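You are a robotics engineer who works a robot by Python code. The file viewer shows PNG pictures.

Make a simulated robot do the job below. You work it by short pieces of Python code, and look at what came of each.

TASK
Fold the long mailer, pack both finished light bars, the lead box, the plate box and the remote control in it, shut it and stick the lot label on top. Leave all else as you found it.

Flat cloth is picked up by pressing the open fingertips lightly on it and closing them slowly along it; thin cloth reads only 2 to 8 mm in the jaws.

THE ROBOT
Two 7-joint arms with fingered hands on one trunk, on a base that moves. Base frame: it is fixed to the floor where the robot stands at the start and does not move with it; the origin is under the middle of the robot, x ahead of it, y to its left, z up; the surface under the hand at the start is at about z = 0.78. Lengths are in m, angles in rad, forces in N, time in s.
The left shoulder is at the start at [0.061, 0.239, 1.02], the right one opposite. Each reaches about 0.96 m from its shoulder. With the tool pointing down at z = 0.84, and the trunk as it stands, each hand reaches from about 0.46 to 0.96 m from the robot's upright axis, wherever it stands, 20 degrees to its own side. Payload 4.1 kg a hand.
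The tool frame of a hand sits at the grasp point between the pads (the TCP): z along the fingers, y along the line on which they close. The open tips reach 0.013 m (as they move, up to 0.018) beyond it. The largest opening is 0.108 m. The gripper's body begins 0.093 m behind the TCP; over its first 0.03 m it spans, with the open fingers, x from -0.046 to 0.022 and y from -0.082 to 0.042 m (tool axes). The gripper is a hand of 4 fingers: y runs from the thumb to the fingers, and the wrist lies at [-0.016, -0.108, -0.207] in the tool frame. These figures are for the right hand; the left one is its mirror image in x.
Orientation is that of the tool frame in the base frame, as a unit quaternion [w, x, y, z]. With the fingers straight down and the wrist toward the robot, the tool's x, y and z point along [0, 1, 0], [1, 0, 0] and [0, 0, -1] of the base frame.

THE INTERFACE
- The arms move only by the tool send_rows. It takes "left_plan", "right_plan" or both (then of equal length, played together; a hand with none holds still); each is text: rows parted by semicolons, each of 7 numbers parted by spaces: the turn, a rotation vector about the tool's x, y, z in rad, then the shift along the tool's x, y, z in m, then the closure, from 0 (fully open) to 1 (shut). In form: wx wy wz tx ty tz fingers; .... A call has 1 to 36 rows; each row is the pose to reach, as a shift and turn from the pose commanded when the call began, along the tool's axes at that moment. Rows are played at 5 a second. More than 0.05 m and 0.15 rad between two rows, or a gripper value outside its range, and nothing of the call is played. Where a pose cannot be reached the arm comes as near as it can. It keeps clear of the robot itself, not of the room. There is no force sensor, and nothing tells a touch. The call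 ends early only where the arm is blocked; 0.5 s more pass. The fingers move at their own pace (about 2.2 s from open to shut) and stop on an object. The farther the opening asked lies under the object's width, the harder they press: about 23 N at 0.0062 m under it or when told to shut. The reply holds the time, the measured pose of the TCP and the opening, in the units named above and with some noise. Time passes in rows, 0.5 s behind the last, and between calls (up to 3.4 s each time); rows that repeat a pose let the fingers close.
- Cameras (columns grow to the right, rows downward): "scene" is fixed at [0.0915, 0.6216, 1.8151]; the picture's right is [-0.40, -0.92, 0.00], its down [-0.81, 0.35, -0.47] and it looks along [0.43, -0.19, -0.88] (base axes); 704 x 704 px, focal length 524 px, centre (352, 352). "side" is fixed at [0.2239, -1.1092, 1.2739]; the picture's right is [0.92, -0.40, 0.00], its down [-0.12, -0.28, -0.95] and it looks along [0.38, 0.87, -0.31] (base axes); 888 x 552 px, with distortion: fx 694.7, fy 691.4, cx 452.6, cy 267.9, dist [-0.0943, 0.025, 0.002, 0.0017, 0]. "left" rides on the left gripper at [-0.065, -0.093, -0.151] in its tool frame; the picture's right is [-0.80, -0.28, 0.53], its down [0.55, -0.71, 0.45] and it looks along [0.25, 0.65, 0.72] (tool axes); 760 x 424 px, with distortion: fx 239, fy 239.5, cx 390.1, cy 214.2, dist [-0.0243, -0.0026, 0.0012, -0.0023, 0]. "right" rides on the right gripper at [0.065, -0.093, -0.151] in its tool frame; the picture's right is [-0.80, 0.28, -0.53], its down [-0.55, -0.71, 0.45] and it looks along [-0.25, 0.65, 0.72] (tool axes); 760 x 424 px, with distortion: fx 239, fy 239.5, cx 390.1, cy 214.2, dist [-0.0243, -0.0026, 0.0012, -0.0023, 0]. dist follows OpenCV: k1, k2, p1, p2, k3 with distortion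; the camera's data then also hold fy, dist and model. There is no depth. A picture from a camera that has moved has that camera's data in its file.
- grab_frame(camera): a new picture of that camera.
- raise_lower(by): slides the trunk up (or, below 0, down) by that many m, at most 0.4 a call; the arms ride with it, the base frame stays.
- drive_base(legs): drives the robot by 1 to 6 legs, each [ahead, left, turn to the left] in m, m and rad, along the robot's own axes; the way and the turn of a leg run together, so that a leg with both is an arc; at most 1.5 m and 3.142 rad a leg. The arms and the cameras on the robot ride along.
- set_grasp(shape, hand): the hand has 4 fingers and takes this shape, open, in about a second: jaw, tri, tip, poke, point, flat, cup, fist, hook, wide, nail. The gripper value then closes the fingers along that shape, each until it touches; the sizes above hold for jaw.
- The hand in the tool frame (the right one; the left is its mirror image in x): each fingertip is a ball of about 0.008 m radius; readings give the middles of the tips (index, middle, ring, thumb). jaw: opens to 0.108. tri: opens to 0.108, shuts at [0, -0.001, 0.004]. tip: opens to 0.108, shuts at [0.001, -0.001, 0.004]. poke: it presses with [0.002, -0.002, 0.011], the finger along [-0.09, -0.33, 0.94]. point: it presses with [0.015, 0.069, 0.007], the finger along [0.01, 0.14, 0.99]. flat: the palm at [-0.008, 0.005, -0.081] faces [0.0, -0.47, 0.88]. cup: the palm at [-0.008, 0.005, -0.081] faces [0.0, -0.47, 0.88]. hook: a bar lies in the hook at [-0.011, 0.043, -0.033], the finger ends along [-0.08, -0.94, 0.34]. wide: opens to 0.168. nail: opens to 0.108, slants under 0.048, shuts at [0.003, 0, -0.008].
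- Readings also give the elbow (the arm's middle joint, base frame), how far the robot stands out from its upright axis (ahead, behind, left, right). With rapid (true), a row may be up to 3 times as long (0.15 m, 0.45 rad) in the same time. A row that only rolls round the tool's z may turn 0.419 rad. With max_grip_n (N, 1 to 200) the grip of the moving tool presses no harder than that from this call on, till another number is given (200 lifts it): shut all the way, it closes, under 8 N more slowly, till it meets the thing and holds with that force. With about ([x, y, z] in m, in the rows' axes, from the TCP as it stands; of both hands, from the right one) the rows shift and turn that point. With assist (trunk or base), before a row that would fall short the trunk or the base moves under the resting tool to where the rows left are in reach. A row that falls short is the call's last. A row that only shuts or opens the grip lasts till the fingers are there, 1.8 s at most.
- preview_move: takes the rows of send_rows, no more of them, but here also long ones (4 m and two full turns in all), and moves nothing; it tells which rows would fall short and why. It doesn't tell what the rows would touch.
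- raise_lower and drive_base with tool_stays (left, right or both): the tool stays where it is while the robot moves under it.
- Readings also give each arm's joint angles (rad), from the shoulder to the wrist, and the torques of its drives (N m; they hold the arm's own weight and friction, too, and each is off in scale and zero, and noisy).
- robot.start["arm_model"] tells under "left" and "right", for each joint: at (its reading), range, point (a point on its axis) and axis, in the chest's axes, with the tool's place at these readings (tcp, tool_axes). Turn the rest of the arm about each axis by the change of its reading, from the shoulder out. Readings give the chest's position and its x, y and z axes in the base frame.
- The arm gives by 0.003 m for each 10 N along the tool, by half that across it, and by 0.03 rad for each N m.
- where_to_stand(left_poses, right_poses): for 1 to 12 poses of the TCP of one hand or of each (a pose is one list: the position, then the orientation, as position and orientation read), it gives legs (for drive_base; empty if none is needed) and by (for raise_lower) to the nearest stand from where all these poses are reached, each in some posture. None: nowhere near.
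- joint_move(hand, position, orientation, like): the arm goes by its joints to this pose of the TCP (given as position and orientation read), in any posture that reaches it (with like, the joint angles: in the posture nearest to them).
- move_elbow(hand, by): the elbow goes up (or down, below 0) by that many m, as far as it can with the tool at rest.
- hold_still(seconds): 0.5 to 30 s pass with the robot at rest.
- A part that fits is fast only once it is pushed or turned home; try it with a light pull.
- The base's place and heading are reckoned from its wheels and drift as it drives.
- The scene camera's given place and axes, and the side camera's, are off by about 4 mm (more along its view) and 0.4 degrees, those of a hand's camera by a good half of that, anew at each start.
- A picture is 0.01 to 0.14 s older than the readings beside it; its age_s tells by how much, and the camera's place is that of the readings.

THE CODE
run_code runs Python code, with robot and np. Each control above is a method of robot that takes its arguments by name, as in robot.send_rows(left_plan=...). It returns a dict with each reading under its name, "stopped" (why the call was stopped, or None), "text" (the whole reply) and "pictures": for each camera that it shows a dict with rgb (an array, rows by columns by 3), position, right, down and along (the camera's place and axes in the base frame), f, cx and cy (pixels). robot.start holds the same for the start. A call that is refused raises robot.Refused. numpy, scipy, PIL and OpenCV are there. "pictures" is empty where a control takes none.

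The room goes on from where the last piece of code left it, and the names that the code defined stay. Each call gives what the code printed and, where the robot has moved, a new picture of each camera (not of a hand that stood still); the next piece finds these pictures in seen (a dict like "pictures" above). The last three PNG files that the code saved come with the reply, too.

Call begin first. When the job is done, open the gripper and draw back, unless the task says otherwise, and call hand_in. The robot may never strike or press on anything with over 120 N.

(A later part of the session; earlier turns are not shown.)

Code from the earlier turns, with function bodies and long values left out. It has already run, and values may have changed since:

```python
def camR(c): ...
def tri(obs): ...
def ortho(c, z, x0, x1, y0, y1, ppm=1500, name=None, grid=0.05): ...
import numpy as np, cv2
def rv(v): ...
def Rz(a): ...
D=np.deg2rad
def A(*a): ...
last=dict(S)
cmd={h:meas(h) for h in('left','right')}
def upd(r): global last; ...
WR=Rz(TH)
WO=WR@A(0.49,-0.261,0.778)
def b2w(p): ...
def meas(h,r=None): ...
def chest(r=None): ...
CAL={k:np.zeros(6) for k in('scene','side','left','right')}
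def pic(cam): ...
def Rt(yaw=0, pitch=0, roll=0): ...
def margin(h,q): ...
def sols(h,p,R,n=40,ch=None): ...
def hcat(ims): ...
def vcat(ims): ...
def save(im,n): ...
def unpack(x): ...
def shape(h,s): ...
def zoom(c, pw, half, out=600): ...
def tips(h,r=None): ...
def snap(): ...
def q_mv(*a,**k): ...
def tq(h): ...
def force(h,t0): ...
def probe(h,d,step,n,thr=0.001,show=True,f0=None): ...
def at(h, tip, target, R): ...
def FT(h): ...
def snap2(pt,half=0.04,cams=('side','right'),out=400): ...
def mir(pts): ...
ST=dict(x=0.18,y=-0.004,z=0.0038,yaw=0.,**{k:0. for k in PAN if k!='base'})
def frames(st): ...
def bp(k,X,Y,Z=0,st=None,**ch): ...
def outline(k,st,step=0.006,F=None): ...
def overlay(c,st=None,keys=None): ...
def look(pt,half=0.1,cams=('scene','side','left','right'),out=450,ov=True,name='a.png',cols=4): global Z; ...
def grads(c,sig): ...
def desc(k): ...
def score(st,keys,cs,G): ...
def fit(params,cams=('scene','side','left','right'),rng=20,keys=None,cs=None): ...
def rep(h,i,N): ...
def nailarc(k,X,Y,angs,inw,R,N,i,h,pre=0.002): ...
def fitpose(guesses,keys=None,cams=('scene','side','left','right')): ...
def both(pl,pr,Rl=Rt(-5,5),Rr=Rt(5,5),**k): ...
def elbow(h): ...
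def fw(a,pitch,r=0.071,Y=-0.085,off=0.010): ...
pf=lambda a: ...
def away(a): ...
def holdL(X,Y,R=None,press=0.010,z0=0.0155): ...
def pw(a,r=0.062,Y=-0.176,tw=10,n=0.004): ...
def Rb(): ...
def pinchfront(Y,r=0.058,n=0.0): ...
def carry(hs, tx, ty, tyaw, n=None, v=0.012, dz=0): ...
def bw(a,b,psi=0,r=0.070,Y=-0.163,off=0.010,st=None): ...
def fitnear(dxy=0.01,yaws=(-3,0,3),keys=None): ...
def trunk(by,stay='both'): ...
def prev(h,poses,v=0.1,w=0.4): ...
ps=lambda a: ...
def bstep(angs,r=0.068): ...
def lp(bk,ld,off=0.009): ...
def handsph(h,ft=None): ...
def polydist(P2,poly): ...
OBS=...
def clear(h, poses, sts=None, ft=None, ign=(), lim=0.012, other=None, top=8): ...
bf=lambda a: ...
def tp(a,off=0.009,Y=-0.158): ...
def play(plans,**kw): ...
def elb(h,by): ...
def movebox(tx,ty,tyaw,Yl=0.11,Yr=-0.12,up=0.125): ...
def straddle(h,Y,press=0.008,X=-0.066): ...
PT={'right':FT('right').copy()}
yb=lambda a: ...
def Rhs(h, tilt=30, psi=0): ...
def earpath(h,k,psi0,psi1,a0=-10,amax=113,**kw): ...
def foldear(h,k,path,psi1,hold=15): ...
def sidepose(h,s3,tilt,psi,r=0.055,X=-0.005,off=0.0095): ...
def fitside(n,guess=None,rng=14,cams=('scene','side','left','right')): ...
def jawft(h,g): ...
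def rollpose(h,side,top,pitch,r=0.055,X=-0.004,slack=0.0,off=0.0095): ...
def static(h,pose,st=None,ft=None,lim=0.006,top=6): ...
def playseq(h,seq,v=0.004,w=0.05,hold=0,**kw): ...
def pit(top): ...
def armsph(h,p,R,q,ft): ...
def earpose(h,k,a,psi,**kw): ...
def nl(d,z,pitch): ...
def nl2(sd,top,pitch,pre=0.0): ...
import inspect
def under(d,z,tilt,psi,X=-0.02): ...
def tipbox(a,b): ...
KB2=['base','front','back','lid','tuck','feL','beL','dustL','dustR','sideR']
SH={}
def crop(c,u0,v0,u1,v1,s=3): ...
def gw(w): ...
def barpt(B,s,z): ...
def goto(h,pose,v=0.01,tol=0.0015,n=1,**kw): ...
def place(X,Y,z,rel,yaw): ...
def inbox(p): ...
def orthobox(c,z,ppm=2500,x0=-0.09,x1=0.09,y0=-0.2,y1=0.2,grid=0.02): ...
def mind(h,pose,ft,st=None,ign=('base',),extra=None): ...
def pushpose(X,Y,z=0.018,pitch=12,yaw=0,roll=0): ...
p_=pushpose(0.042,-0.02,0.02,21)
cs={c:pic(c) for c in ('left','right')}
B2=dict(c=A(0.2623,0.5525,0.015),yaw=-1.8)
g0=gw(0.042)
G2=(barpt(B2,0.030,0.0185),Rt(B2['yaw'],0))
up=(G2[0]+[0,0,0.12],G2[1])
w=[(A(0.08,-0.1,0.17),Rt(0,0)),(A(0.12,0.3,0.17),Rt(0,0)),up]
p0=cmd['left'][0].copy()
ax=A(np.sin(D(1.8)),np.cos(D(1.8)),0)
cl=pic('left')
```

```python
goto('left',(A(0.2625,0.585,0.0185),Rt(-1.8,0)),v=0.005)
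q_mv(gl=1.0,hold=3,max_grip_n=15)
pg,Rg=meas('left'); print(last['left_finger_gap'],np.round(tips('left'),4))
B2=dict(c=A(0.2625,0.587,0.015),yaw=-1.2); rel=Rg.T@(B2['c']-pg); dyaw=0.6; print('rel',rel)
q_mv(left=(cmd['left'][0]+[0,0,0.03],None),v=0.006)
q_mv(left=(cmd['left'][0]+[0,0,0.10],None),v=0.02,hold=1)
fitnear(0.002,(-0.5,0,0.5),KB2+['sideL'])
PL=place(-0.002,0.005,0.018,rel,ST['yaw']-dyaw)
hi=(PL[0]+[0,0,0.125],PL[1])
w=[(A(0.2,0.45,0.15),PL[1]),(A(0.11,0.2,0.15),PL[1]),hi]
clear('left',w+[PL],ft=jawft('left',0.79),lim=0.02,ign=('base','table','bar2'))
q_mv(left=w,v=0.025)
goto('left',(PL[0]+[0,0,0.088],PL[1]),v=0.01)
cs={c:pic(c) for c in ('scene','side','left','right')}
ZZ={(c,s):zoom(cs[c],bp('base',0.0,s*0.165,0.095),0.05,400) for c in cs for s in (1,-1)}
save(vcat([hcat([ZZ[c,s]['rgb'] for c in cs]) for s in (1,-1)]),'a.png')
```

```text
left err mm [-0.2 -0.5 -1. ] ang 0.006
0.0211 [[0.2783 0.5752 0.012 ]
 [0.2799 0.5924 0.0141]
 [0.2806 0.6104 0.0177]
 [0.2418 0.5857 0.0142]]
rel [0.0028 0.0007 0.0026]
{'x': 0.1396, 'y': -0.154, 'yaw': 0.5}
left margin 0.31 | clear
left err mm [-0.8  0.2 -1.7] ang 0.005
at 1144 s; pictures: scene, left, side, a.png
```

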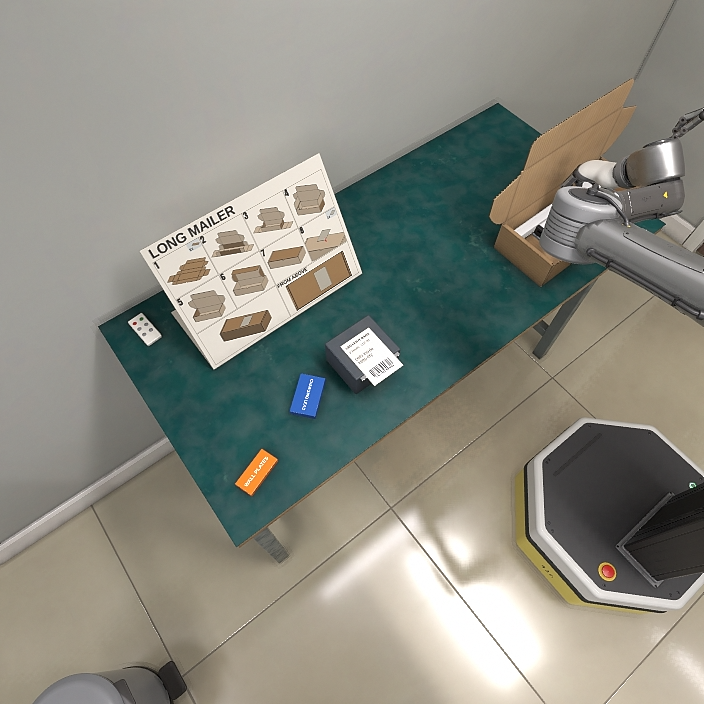

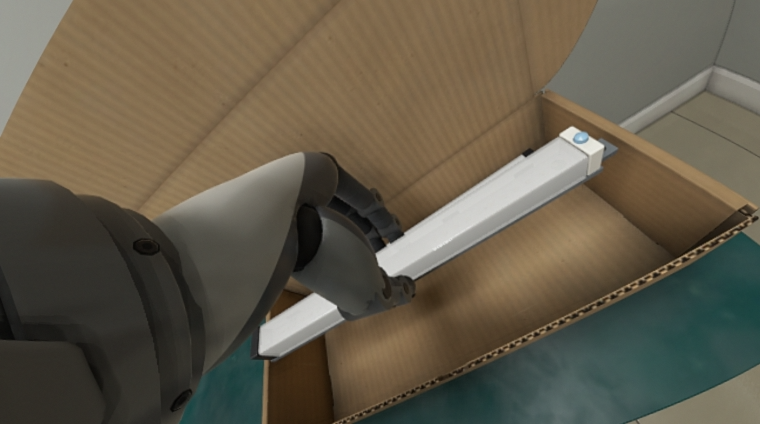

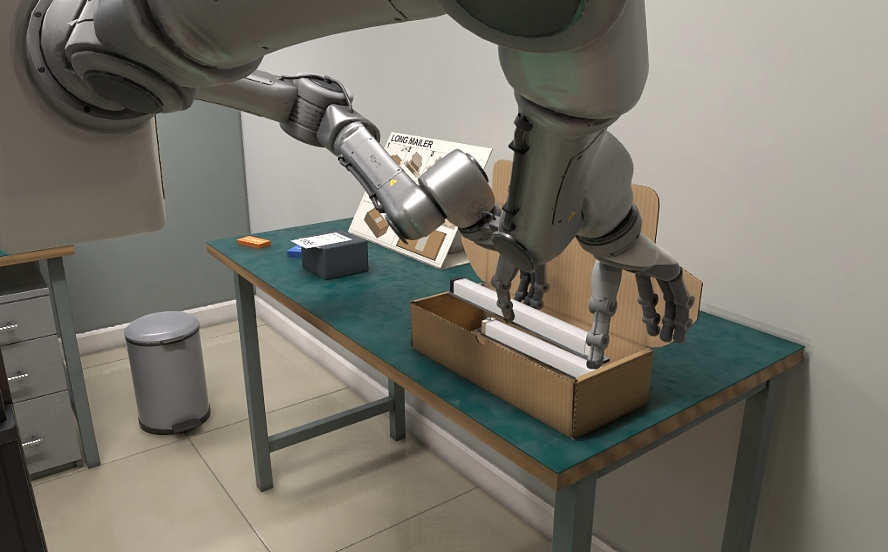

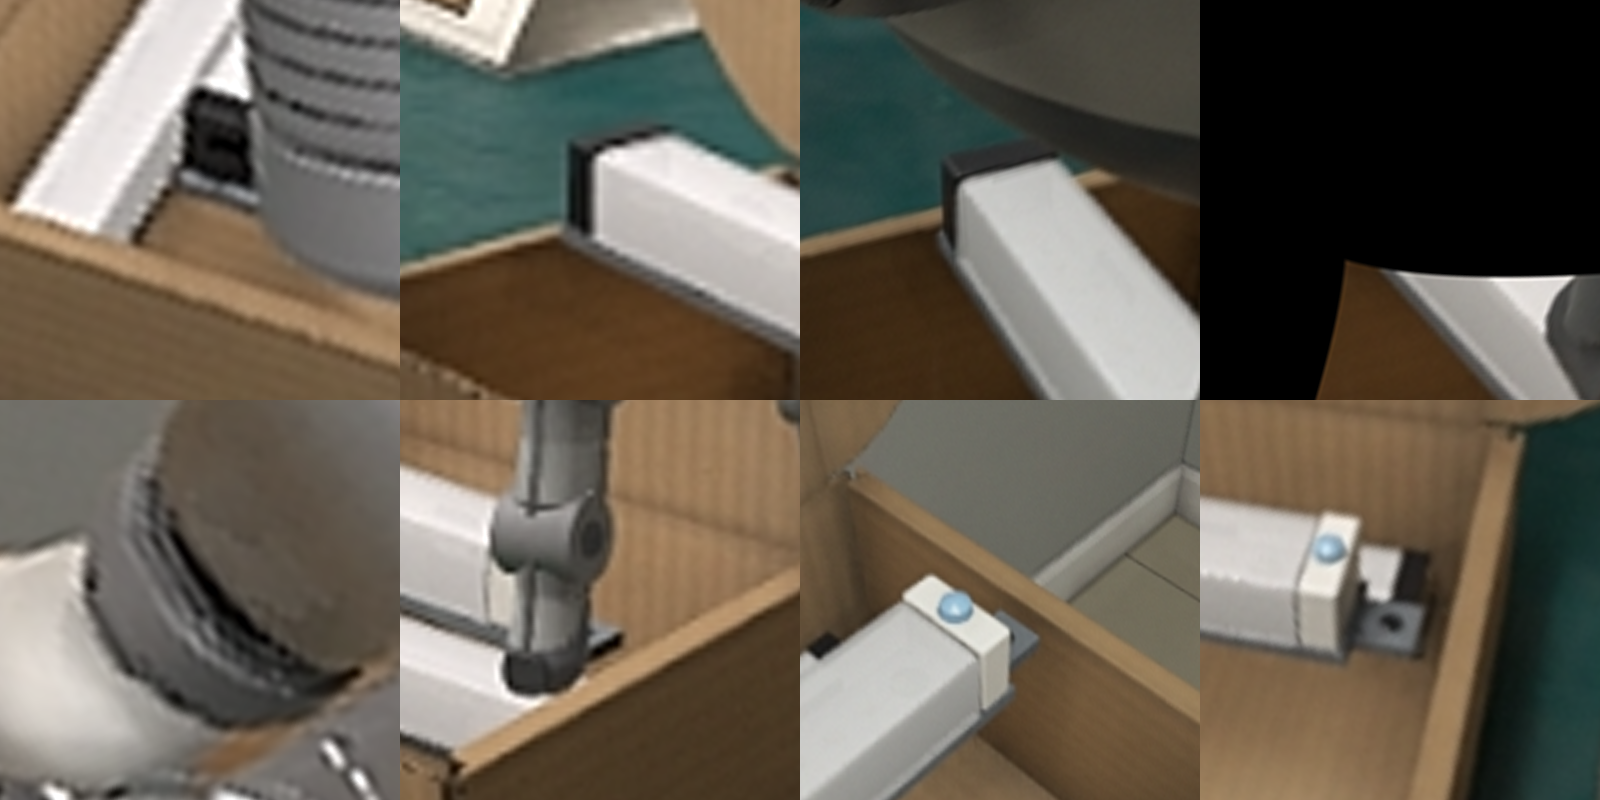

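```python
a=inbox(tri([(ZZ['side',1],165,232),(ZZ['left',1],138,234)])[0])
b=inbox(tri([(ZZ['left',-1],239,238),(ZZ['right',-1],218,250)])[0]); print(a,b)
assert a[1]<0.172 and b[1]>-0.172
q_mv(left=(cmd['left'][0]+[0,0,-0.03],None),v=0.005,hold=1)
S=snap2(bp('base',0.0,0.165,0.06),0.06,('side',))+snap2(bp('base',0.0,-0.165,0.06),0.06,('right',))
q_mv(left=(cmd['left'][0]+[0,0,-0.048],None),v=0.008,hold=1)
q_mv(left=(A(*cmd['left'][0][:2],0.0185),None),v=0.002,hold=2); print(meas('left')[0]-cmd['left'][0],meas('left')[0])
S+=snap2(bp('base',0.006,-0.13,0.02),0.08,('left','right'))
save(hcat(S),'a.png')
```

```text
[-0.0189  0.1564  0.0941] [-0.0077 -0.1707  0.0835]
[-0.0011  0.0001  0.0022] [ 0.1363 -0.1529  0.0207]
at 1150 s; pictures: scene, left, side, a.png
```

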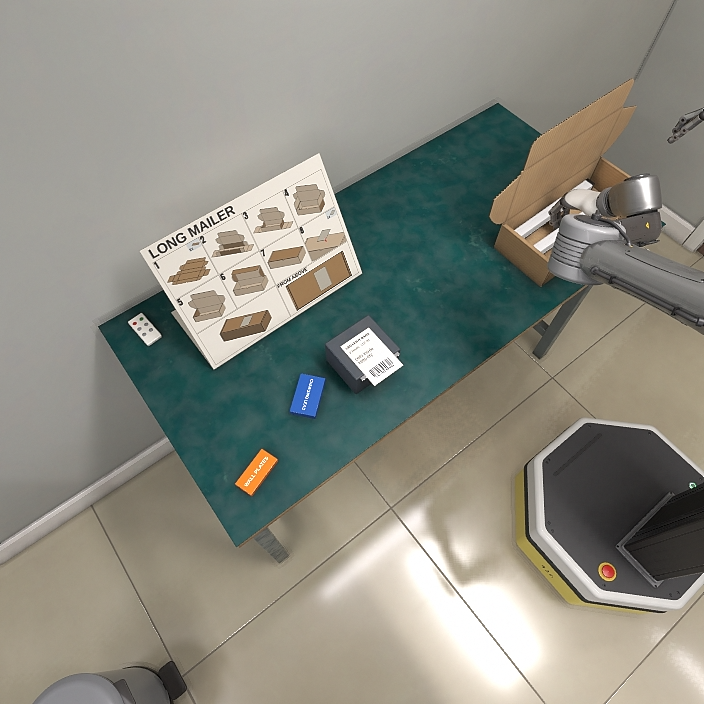

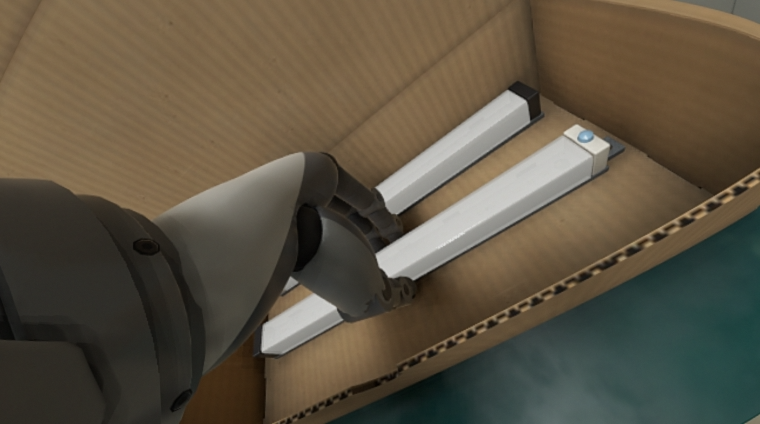

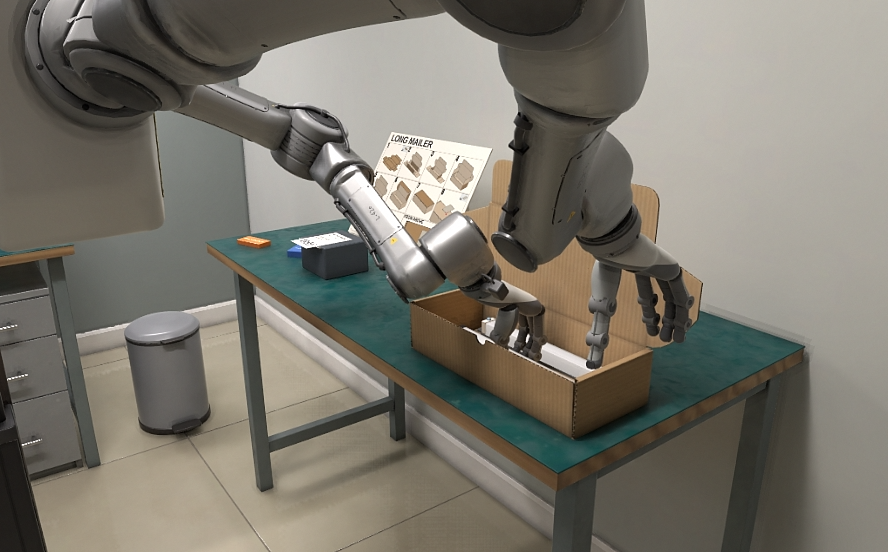

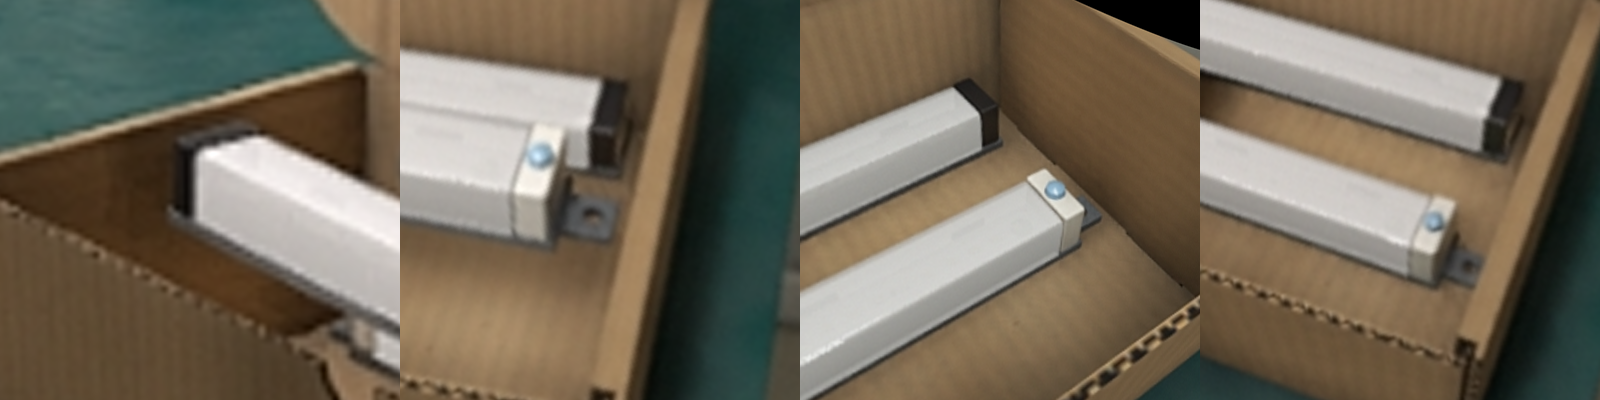

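```python
q_mv(left=(cmd['left'][0]+[0.005,0.0035,0.002],None),v=0.002,hold=1)
q_mv(gl=gw(0.036),hold=2)
q_mv(left=(cmd['left'][0]+[0,0,0.03],None),v=0.008)
q_mv(left=(cmd['left'][0]+[-0.02,0,0.10],None),v=0.02)
shape('left','poke'); OBS.pop('bar2',None)
cs={c:pic(c) for c in ('left','right')}
save(vcat([orthobox(cs[c],0.031) for c in ('left','right')]),'a.png')
```

```text
left poke None [[-0.0021, 0.0062, 0.0048], [0.0096, -0.0034, -0.0452], [0.0273, -0.008, -0.0528], [-0.0069, 0.0003, -0.0437]] 0.0
at 1157 s; pictures: scene, left, side, a.png
```

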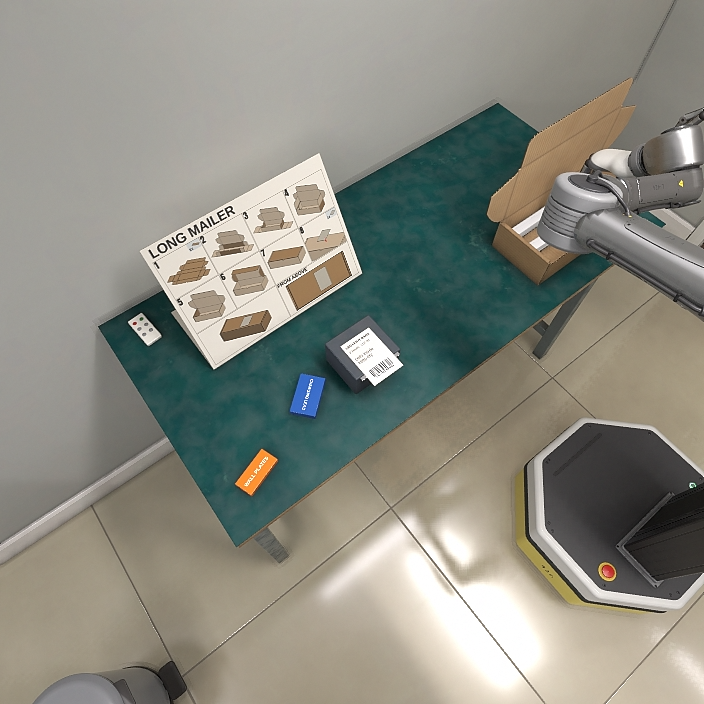

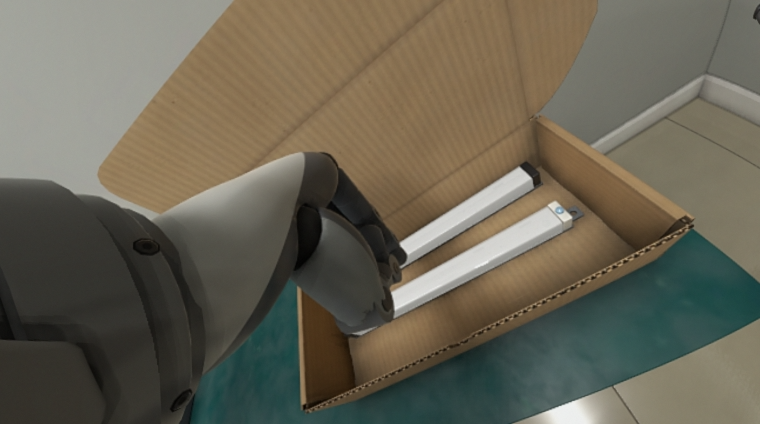

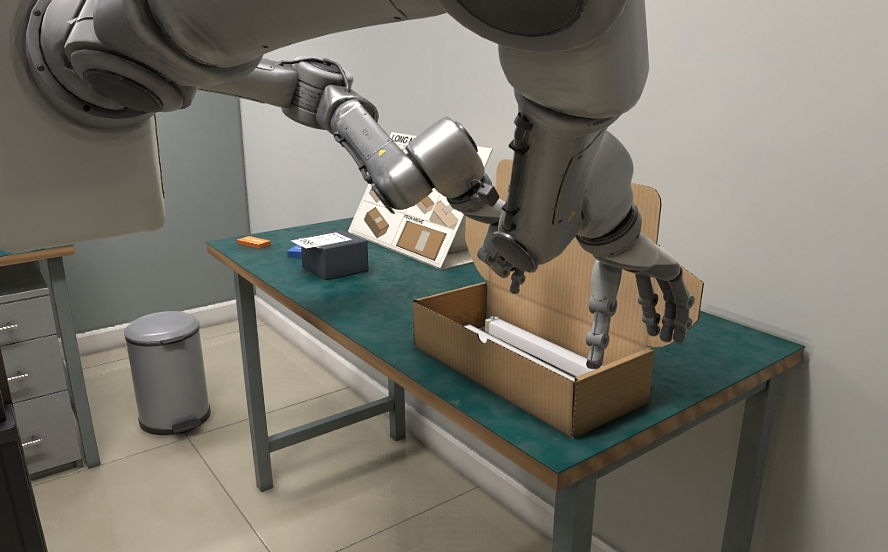

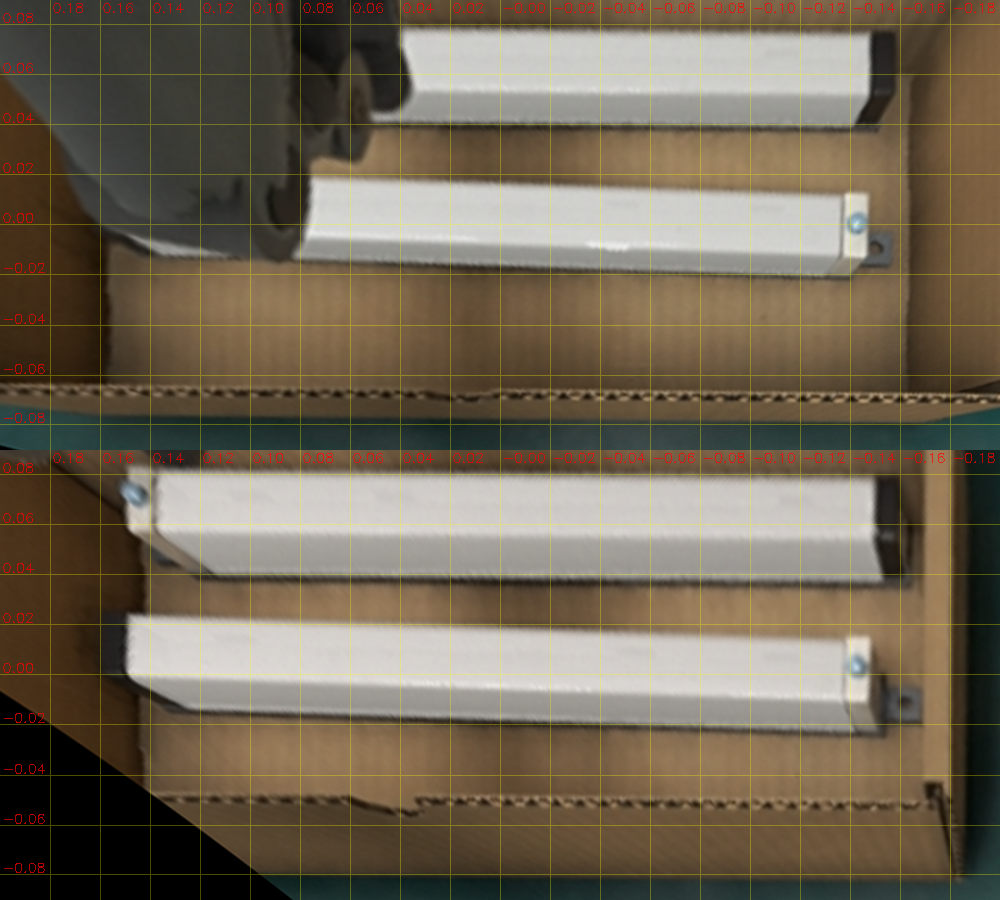

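```python
fitnear(0.004,(-1,0,1),KB2+['sideL'])
save(vcat([orthobox(cs[c],0.031) for c in ('right',)]),'a.png')
def bard(h,pose,ft,X0,X1,z1=0.031):
    n,c,r=armsph(h,*pose,None,ft); R,t=frames(ST)['base']; l=(c-A(t[0],t[1],0))@R
    d=np.linalg.norm(np.maximum(0,np.maximum(A(X0,-0.16,0)-l,l-A(X1,0.16,z1))),axis=1)-r; return d.min()
res=[]
for X in (-0.026,-0.03,-0.034):
  for yaw in (-45,-30,-15,0,15):
    for pitch in (-20,-15,-10,-5):
      for roll in (-10,0,10):
        po=pushpose(X,-0.01,0.02,pitch,yaw,roll); d,w_=mind('left',po,PT['left']); b=bard('left',po,PT['left'],-0.014,0.012)
        res.append((round(min(d,b+0.003)*1000,1),X,yaw,pitch,roll,round(d*1000),round(b*1000),w_))
res.sort(reverse=True); print(*res[:6],sep='\n'); print([r for r in res if r[2]==0][:3])
```

```text
{'x': 0.1437, 'y': -0.1532, 'yaw': -0.4}
(np.float64(4.6), -0.034, -45, -5, -10, 7, 2, 'thumb-front')
(np.float64(4.4), -0.034, -45, -15, 0, 8, 1, 'thumb-front')
(np.float64(4.0), -0.034, -45, -10, 0, 4, 2, 'thumb-front')
(np.float64(3.5), -0.034, -45, -10, -10, 11, 0, 'thumb-front')
(np.float64(3.2), -0.034, -45, -20, 10, 6, 0, 'thumb-front')
(np.float64(2.6), -0.034, -45, -15, -10, 15, 0, 'thumb-front')
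[(np.float64(-1.4), -0.034, 0, -15, 10, 1, -4, 'thumb-front'), (np.float64(-1.6), -0.034, 0, -15, 0, 1, -5, 'thumb-front'), (np.float64(-1.6), -0.034, 0, -15, -10, 1, -5, 'thumb-front')]
at 1157 s; pictures: a.png
```

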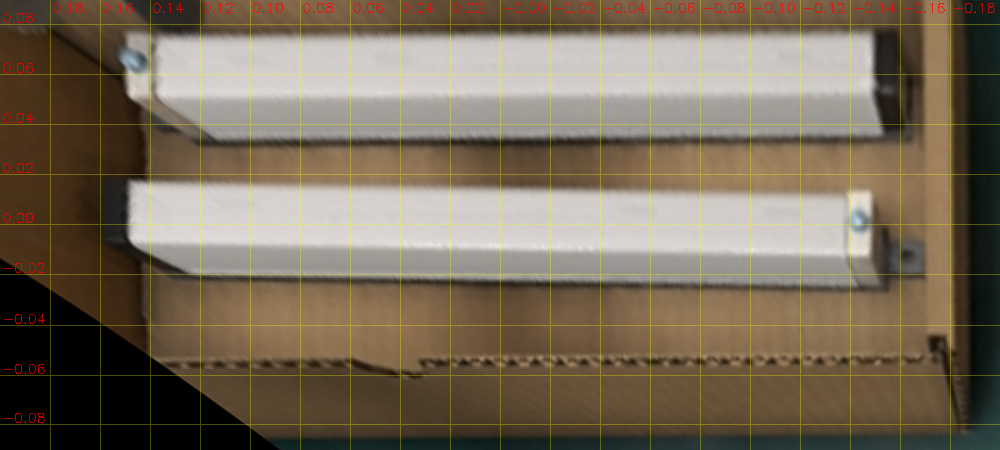

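```python
PP=[pushpose(-0.029,0.0,0.11,-12,-20),pushpose(-0.029,0.0,0.02,-14,-20),pushpose(-0.012,0.0,0.019,-6,-10),pushpose(0.002,0.0,0.019,1,0),pushpose(0.013,0.0,0.019,7,0)]
clear('left',PP,ft=PT['left'],lim=0.02,ign=('base','table')); print(bard('left',PP[1],PT['left'],-0.010,0.015))
q_mv(left=PP[0],v=0.015); q_mv(left=(PP[1][0]+[0,0,0.025],PP[1][1]),v=0.012);q_mv(left=PP[1],v=0.004,hold=1); print(FT('left')[0])
q_mv(left=PP[2:4],v=0.003,w=0.04,hold=1); print(FT('left')[0])
cs={c:pic(c) for c in ('left','right')}
save(vcat([orthobox(cs[c],0.031) for c in ('left','right')]),'a.png')
```

```text
left margin 0.53 | thumb-front 6@1; thumbbase-front 17@1
-0.003702391035965904
[-0.0028 -0.0004  0.0031]
[-0.0028 -0.0004  0.0031]
at 1165 s; pictures: scene, left, side, a.png
```

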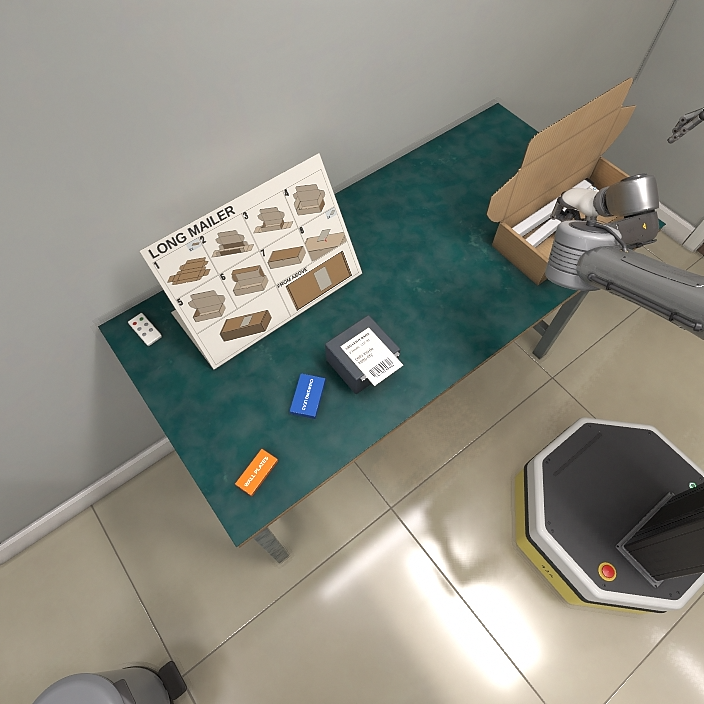

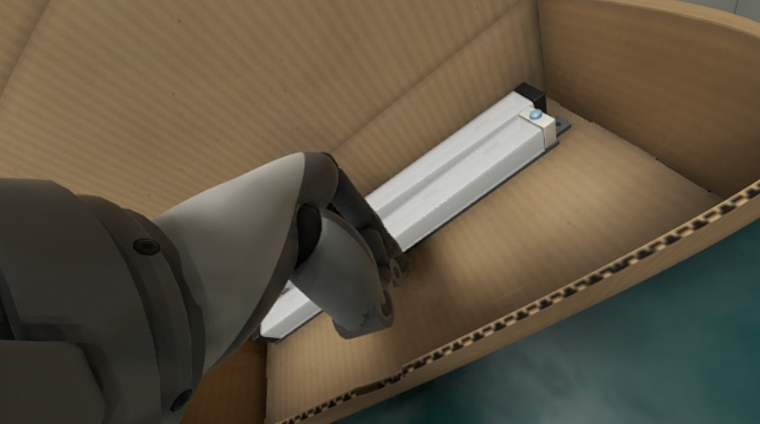

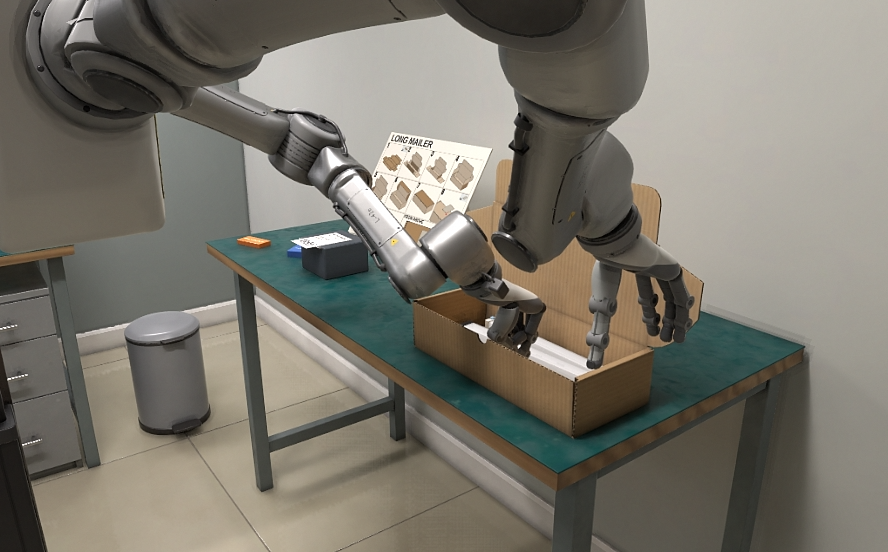

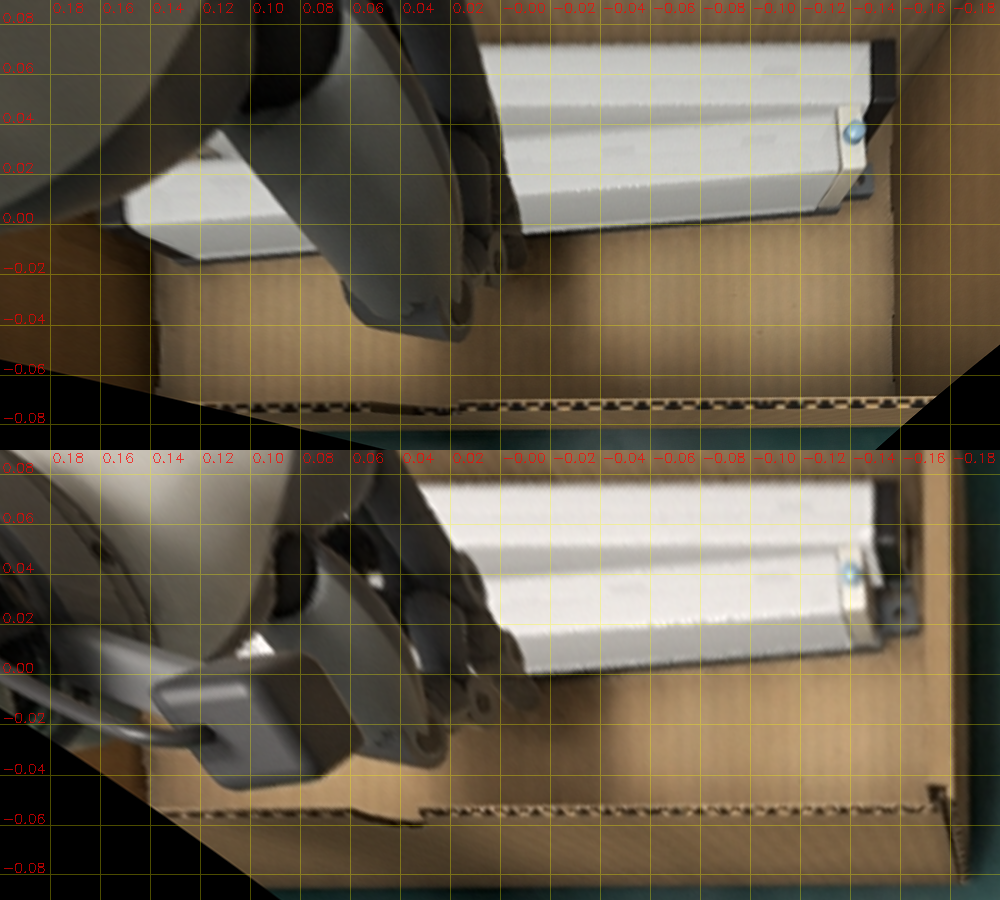

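```python
PP=[pushpose(-0.008,0.0,0.019,-3),pushpose(-0.012,0.06,0.019,-5),pushpose(0.002,0.058,0.019,2),pushpose(0.0135,0.055,0.019,8)]
clear('left',PP,ft=PT['left'],lim=0.02,ign=('base','table'))
q_mv(left=PP[:2],v=0.01)
q_mv(left=PP[2:],v=0.003,w=0.04,hold=1); print(FT('left')[0])
q_mv(left=[pushpose(0.0,0.055,0.025,3),pushpose(-0.01,0.055,0.14,0),pushpose(-0.04,0.1,0.16,0)],v=0.02)
shape('left','jaw')
cs={c:pic(c) for c in ('left','right')}
fitnear(0.002,(-0.5,0,0.5),KB2+['sideL'])
save(vcat([orthobox(cs[c],0.031) for c in ('left','right')]),'a.png')
LB=dict(c=A(0.1668,0.637,0.011),yaw=40.2)
g0=gw(0.074); GL=(A(0.1668,0.637,0.0165)-Rz(D(40.2))@A(0,0.006,0),Rt(40.2,0))
print(static('left',GL,None,jawft('left',g0),lim=0.03,top=12))
for X in (-0.018,-0.022,-0.026):
    for g in (gw(0.051),gw(0.062)):
        p=bp('base',X,0.09); p[2]=0.019; po=(p,Rt(ST['yaw'],0))
        print(X,round(g,2),mind('left',po,jawft('left',g)),round(bard('left',po,jawft('left',g),0.022,0.07),4))
```

```text
left margin 0.55 | thumb-front 12@1; thumbbase-front 16@1
[-0.0033 -0.0019  0.0028]
left jaw None [[-0.0069, 0.0585, 0.0038], [0.009, 0.0546, 0.0038], [0.0283, 0.0522, 0.0009], [0.007, -0.059, 0.0015]] 0.1011
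{'x': 0.1451, 'y': -0.1533, 'yaw': -0.2}
index_tip-table 3; middle_tip-table 3; thumb_tip-table 4; ring_tip-table 7; index-table 11; middle-table 11; ring-table 15; thumb-table 22; thumb-disp 28; thumbbase-disp 28
-0.018 0.52 (np.float64(-0.0018638880484678011), 'thumb-front') -0.0079
-0.018 0.42 (np.float64(-0.0048492216388999), 'thumb-front') -0.009
-0.022 0.52 (np.float64(-0.005858406187486104), 'thumb-front') -0.0077
-0.022 0.42 (np.float64(-0.008843739777918191), 'thumb-front') -0.0086
-0.026 0.52 (np.float64(-0.009852924326504382), 'thumb-front') -0.0043
-0.026 0.42 (np.float64(-0.01283825791693648), 'thumb-front') -0.0073
at 1173 s; pictures: scene, left, side, a.png
```

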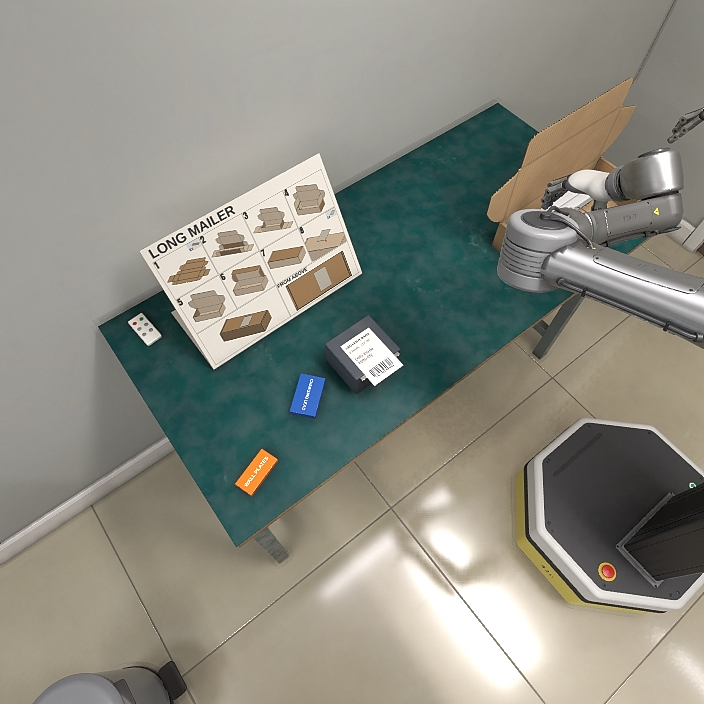

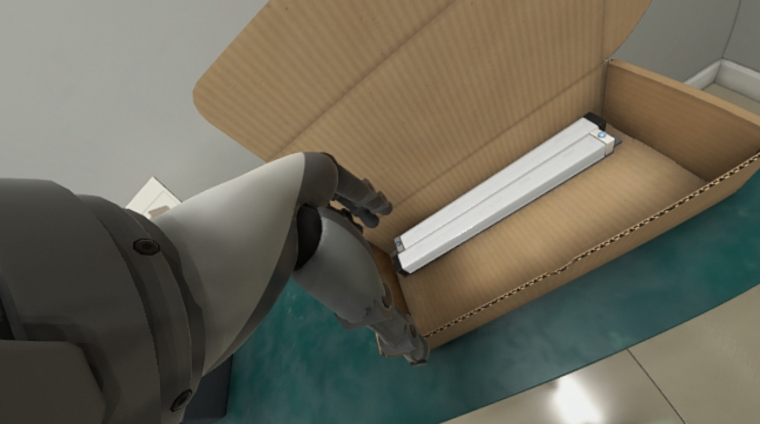

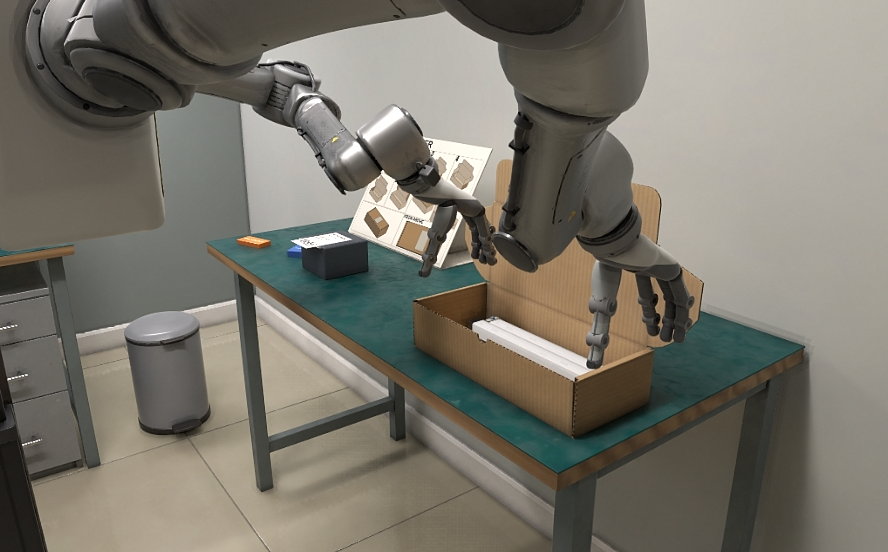

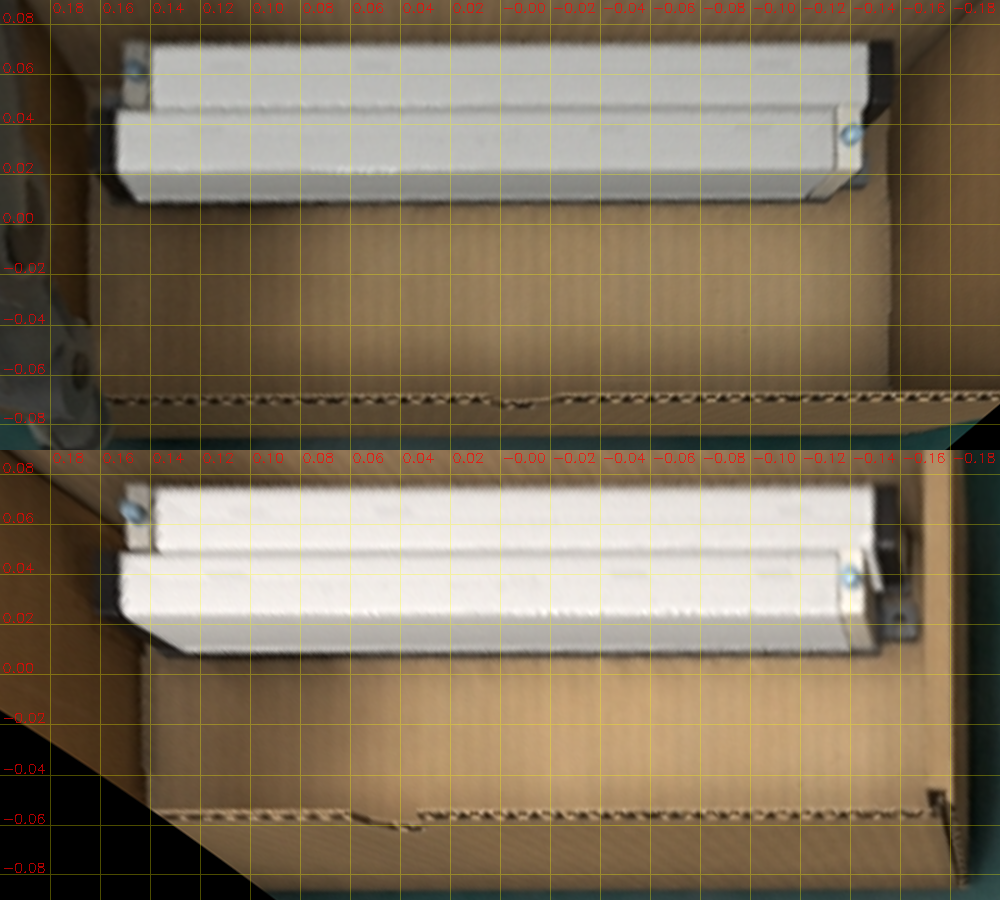

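```python
sc=pic('scene')
ims=[ortho(sc,0.016,0.02,0.16,0.74,0.90,3500,grid=0.01),ortho(SH['b1l'],0.016,0.02,0.16,0.74,0.90,3500,grid=0.01),ortho(sc,0.01,0.46,0.60,0.76,0.92,3500,grid=0.01)]
save(hcat(ims),'a.png')
print(last.keys())
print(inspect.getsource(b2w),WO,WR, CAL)
```

```text
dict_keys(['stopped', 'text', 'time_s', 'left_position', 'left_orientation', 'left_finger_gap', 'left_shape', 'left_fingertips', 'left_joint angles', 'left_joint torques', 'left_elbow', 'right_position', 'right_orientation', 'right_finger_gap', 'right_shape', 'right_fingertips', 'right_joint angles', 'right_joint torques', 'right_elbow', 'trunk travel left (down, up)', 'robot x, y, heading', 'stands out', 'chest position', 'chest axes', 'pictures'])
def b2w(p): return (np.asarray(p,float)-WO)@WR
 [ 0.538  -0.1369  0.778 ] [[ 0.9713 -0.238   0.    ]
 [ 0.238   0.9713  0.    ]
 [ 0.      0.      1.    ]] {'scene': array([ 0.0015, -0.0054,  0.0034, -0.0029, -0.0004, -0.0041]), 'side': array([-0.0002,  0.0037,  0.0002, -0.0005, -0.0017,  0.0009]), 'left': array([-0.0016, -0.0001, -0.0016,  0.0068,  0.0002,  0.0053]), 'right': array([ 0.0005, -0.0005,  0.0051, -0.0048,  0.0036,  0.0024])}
at 1173 s; pictures: a.png
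```

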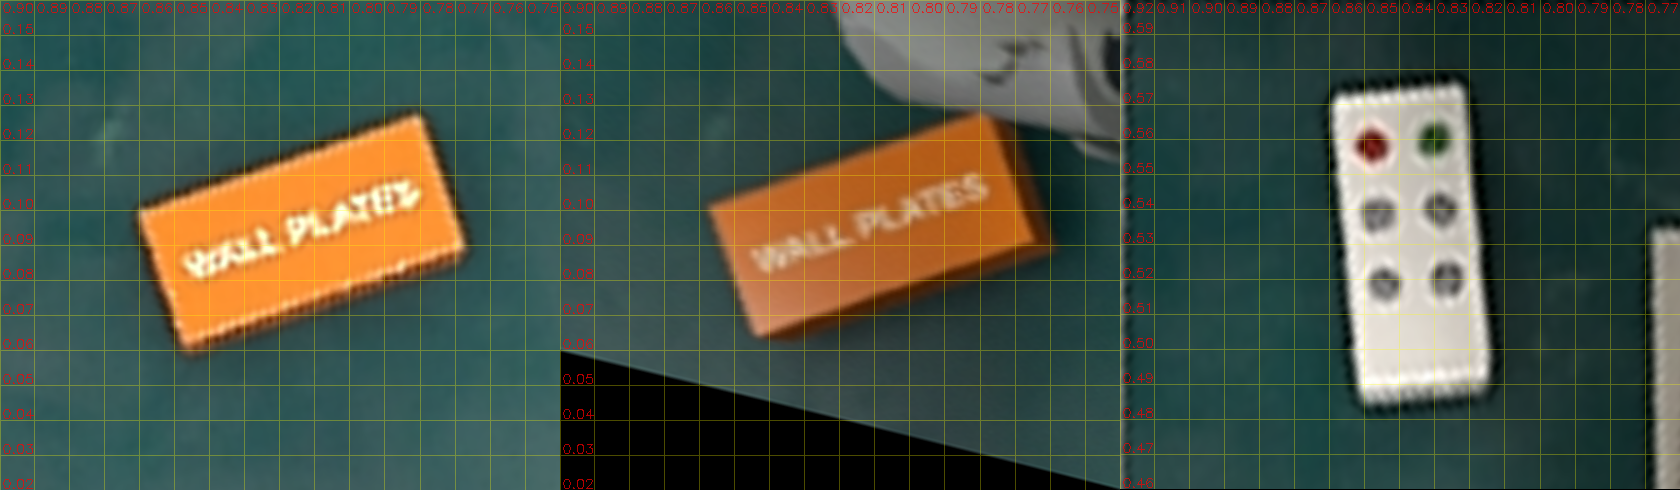

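```python
print(last['stands out'], last['trunk travel left (down, up)'], last['robot x, y, heading'], b2w(last['chest position']))
def lgrasp(c,yaw,z=0.0165,off=0.006,pitch=0):
    return (A(c[0],c[1],z)-Rz(D(yaw))@A(0,off,0),Rt(yaw,pitch))
GL=lgrasp((0.1668,0.637),-49.8); GP=lgrasp((0.0945,0.8155),18.6-90); GP2=lgrasp((0.0945,0.8155),18.6)
print(static('left',GL,None,jawft('left',0),lim=0.03,top=12))
for nm_,G in (('lead',GL),('plate',GP),('plateW',GP2)):
    s_=sols('left',*G,n=20); print(nm_,[(np.round(q,2).tolist(),round(margin('left',q),2)) for q in s_[:2]])
    s_=sols('left',G[0]+[0,0,0.1],G[1],n=20); print('  up',len(s_))
for Y in (0.102,-0.013,-0.0955):
    p=bp('base',-0.012,Y); p[2]=0.019; po=(p,Rt(ST['yaw']-90,0))
    print(Y,mind('left',po,jawft('left',0.02)),round(bard('left',po,jawft('left',0.02),0.022,0.07),4),[(np.round(q,2).tolist(),round(margin('left',q),2)) for q in sols('left',*po,n=20)[:3]])
```

```text
[0.655, 0.289, 0.382, 0.689] [-0.782, 0.158] [0.0815, -0.2504, 0.234] [-0.4677 -0.0063  0.497 ]
index_tip-table 3; middle_tip-table 3; thumb_tip-table 4; ring_tip-table 7; middle-table 11; index-table 11; index-disp 15; ring-table 15; index_tip-disp 18; thumb-table 23; middle-disp 29; middle_tip-disp 30
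lead []
  up 3
plate []
  up 0
plateW []
  up 8
0.102 (np.float64(-0.0031718927330168937), 'thumb-inL') -0.0033 [([1.18, 0.49, -1.57, 1.45, 1.64, -0.57, -0.55], np.float64(0.89)), ([0.98, 0.46, -1.26, 1.45, 1.42, -0.82, -0.56], np.float64(0.86)), ([0.96, 0.41, -1.21, 1.01, -1.4, 0.85, 2.03], np.float64(0.65))]
-0.013 (np.float64(0.008814149486363054), 'wrist-lid') -0.0034 [([1.24, 0.22, -1.58, 1.21, 1.65, -0.58, -0.49], np.float64(0.62)), ([1.29, 0.18, -1.88, 0.84, -0.6, 0.54, 1.86], np.float64(0.48)), ([1.39, 0.17, -2.11, 0.92, -0.19, 0.44, 1.66], np.float64(0.45))]
-0.0955 (np.float64(0.008532477528285516), 'index-inR') -0.0034 [([1.25, -0.03, -1.5, 0.89, 1.7, -0.65, -0.59], np.float64(0.37)), ([1.08, -0.08, -1.15, 0.88, 1.33, -0.86, -0.61], np.float64(0.33)), ([1.25, -0.09, -1.8, 0.45, -0.64, 0.68, 1.86], np.float64(0.09))]
at 1173 s; pictures: none, as the robot has not moved
```

```python
WO0,WR0=WO.copy(),WR.copy()
def camw(c,name=None,cal=None):
    c=dict(c); o,r_=(WO0,WR0) if name in('scene','side') else (WO,WR)
    p=(np.asarray(c['position'],float)-o)@r_; R=camR(c)@r_
    U,_,Vt=np.linalg.svd(R); R=U@Vt
    x=cal if cal is not None else (CAL[name] if name else np.zeros(6))
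    p=p+R.T@x[:3]; R=rv(x[3:])@R
    c.update(position=p,right=R[0],down=R[1],along=R[2]); return c
def robw():
    x,y,th=last['robot x, y, heading']; p=b2w((x,y,0)); p[2]=0
    return p,th-np.arctan2(WR[1,0],WR[0,0])
def drive(legs):
    p0,t0=robw(); r=upd(robot.drive_base(legs=[[float(v) for v in l] for l in legs])); p1,t1=robw(); Rd=Rz(t1-t0)
    for h in cmd: cmd[h]=(p1+Rd@(cmd[h][0]-p0),Rd@cmd[h][1])
    print('drive',r['stopped'],np.round(p1,3),round(np.degrees(t1),1),[(h,np.round((meas(h)[0]-cmd[h][0])*1000,1)) for h in cmd])
def legto(x,y):
    p,t=robw(); d=Rz(-t)@(A(x,y,0)-p); return [d[0],d[1],0]
STO=dict(ST); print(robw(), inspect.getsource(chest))
q_mv(left=(A(0.06,0.3,0.19),Rt(0,0)),right=(A(0.02,-0.43,0.19),Rt(0,0)))
drive([legto(-0.43,0.25),[0,0,D(-20)]])
```

```text
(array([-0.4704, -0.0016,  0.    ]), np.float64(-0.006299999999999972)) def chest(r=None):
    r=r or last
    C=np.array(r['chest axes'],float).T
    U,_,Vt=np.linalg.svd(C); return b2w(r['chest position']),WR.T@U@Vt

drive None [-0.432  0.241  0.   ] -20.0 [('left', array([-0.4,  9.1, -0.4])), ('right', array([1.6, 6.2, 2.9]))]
at 1179 s; pictures: scene, right, left, side
```

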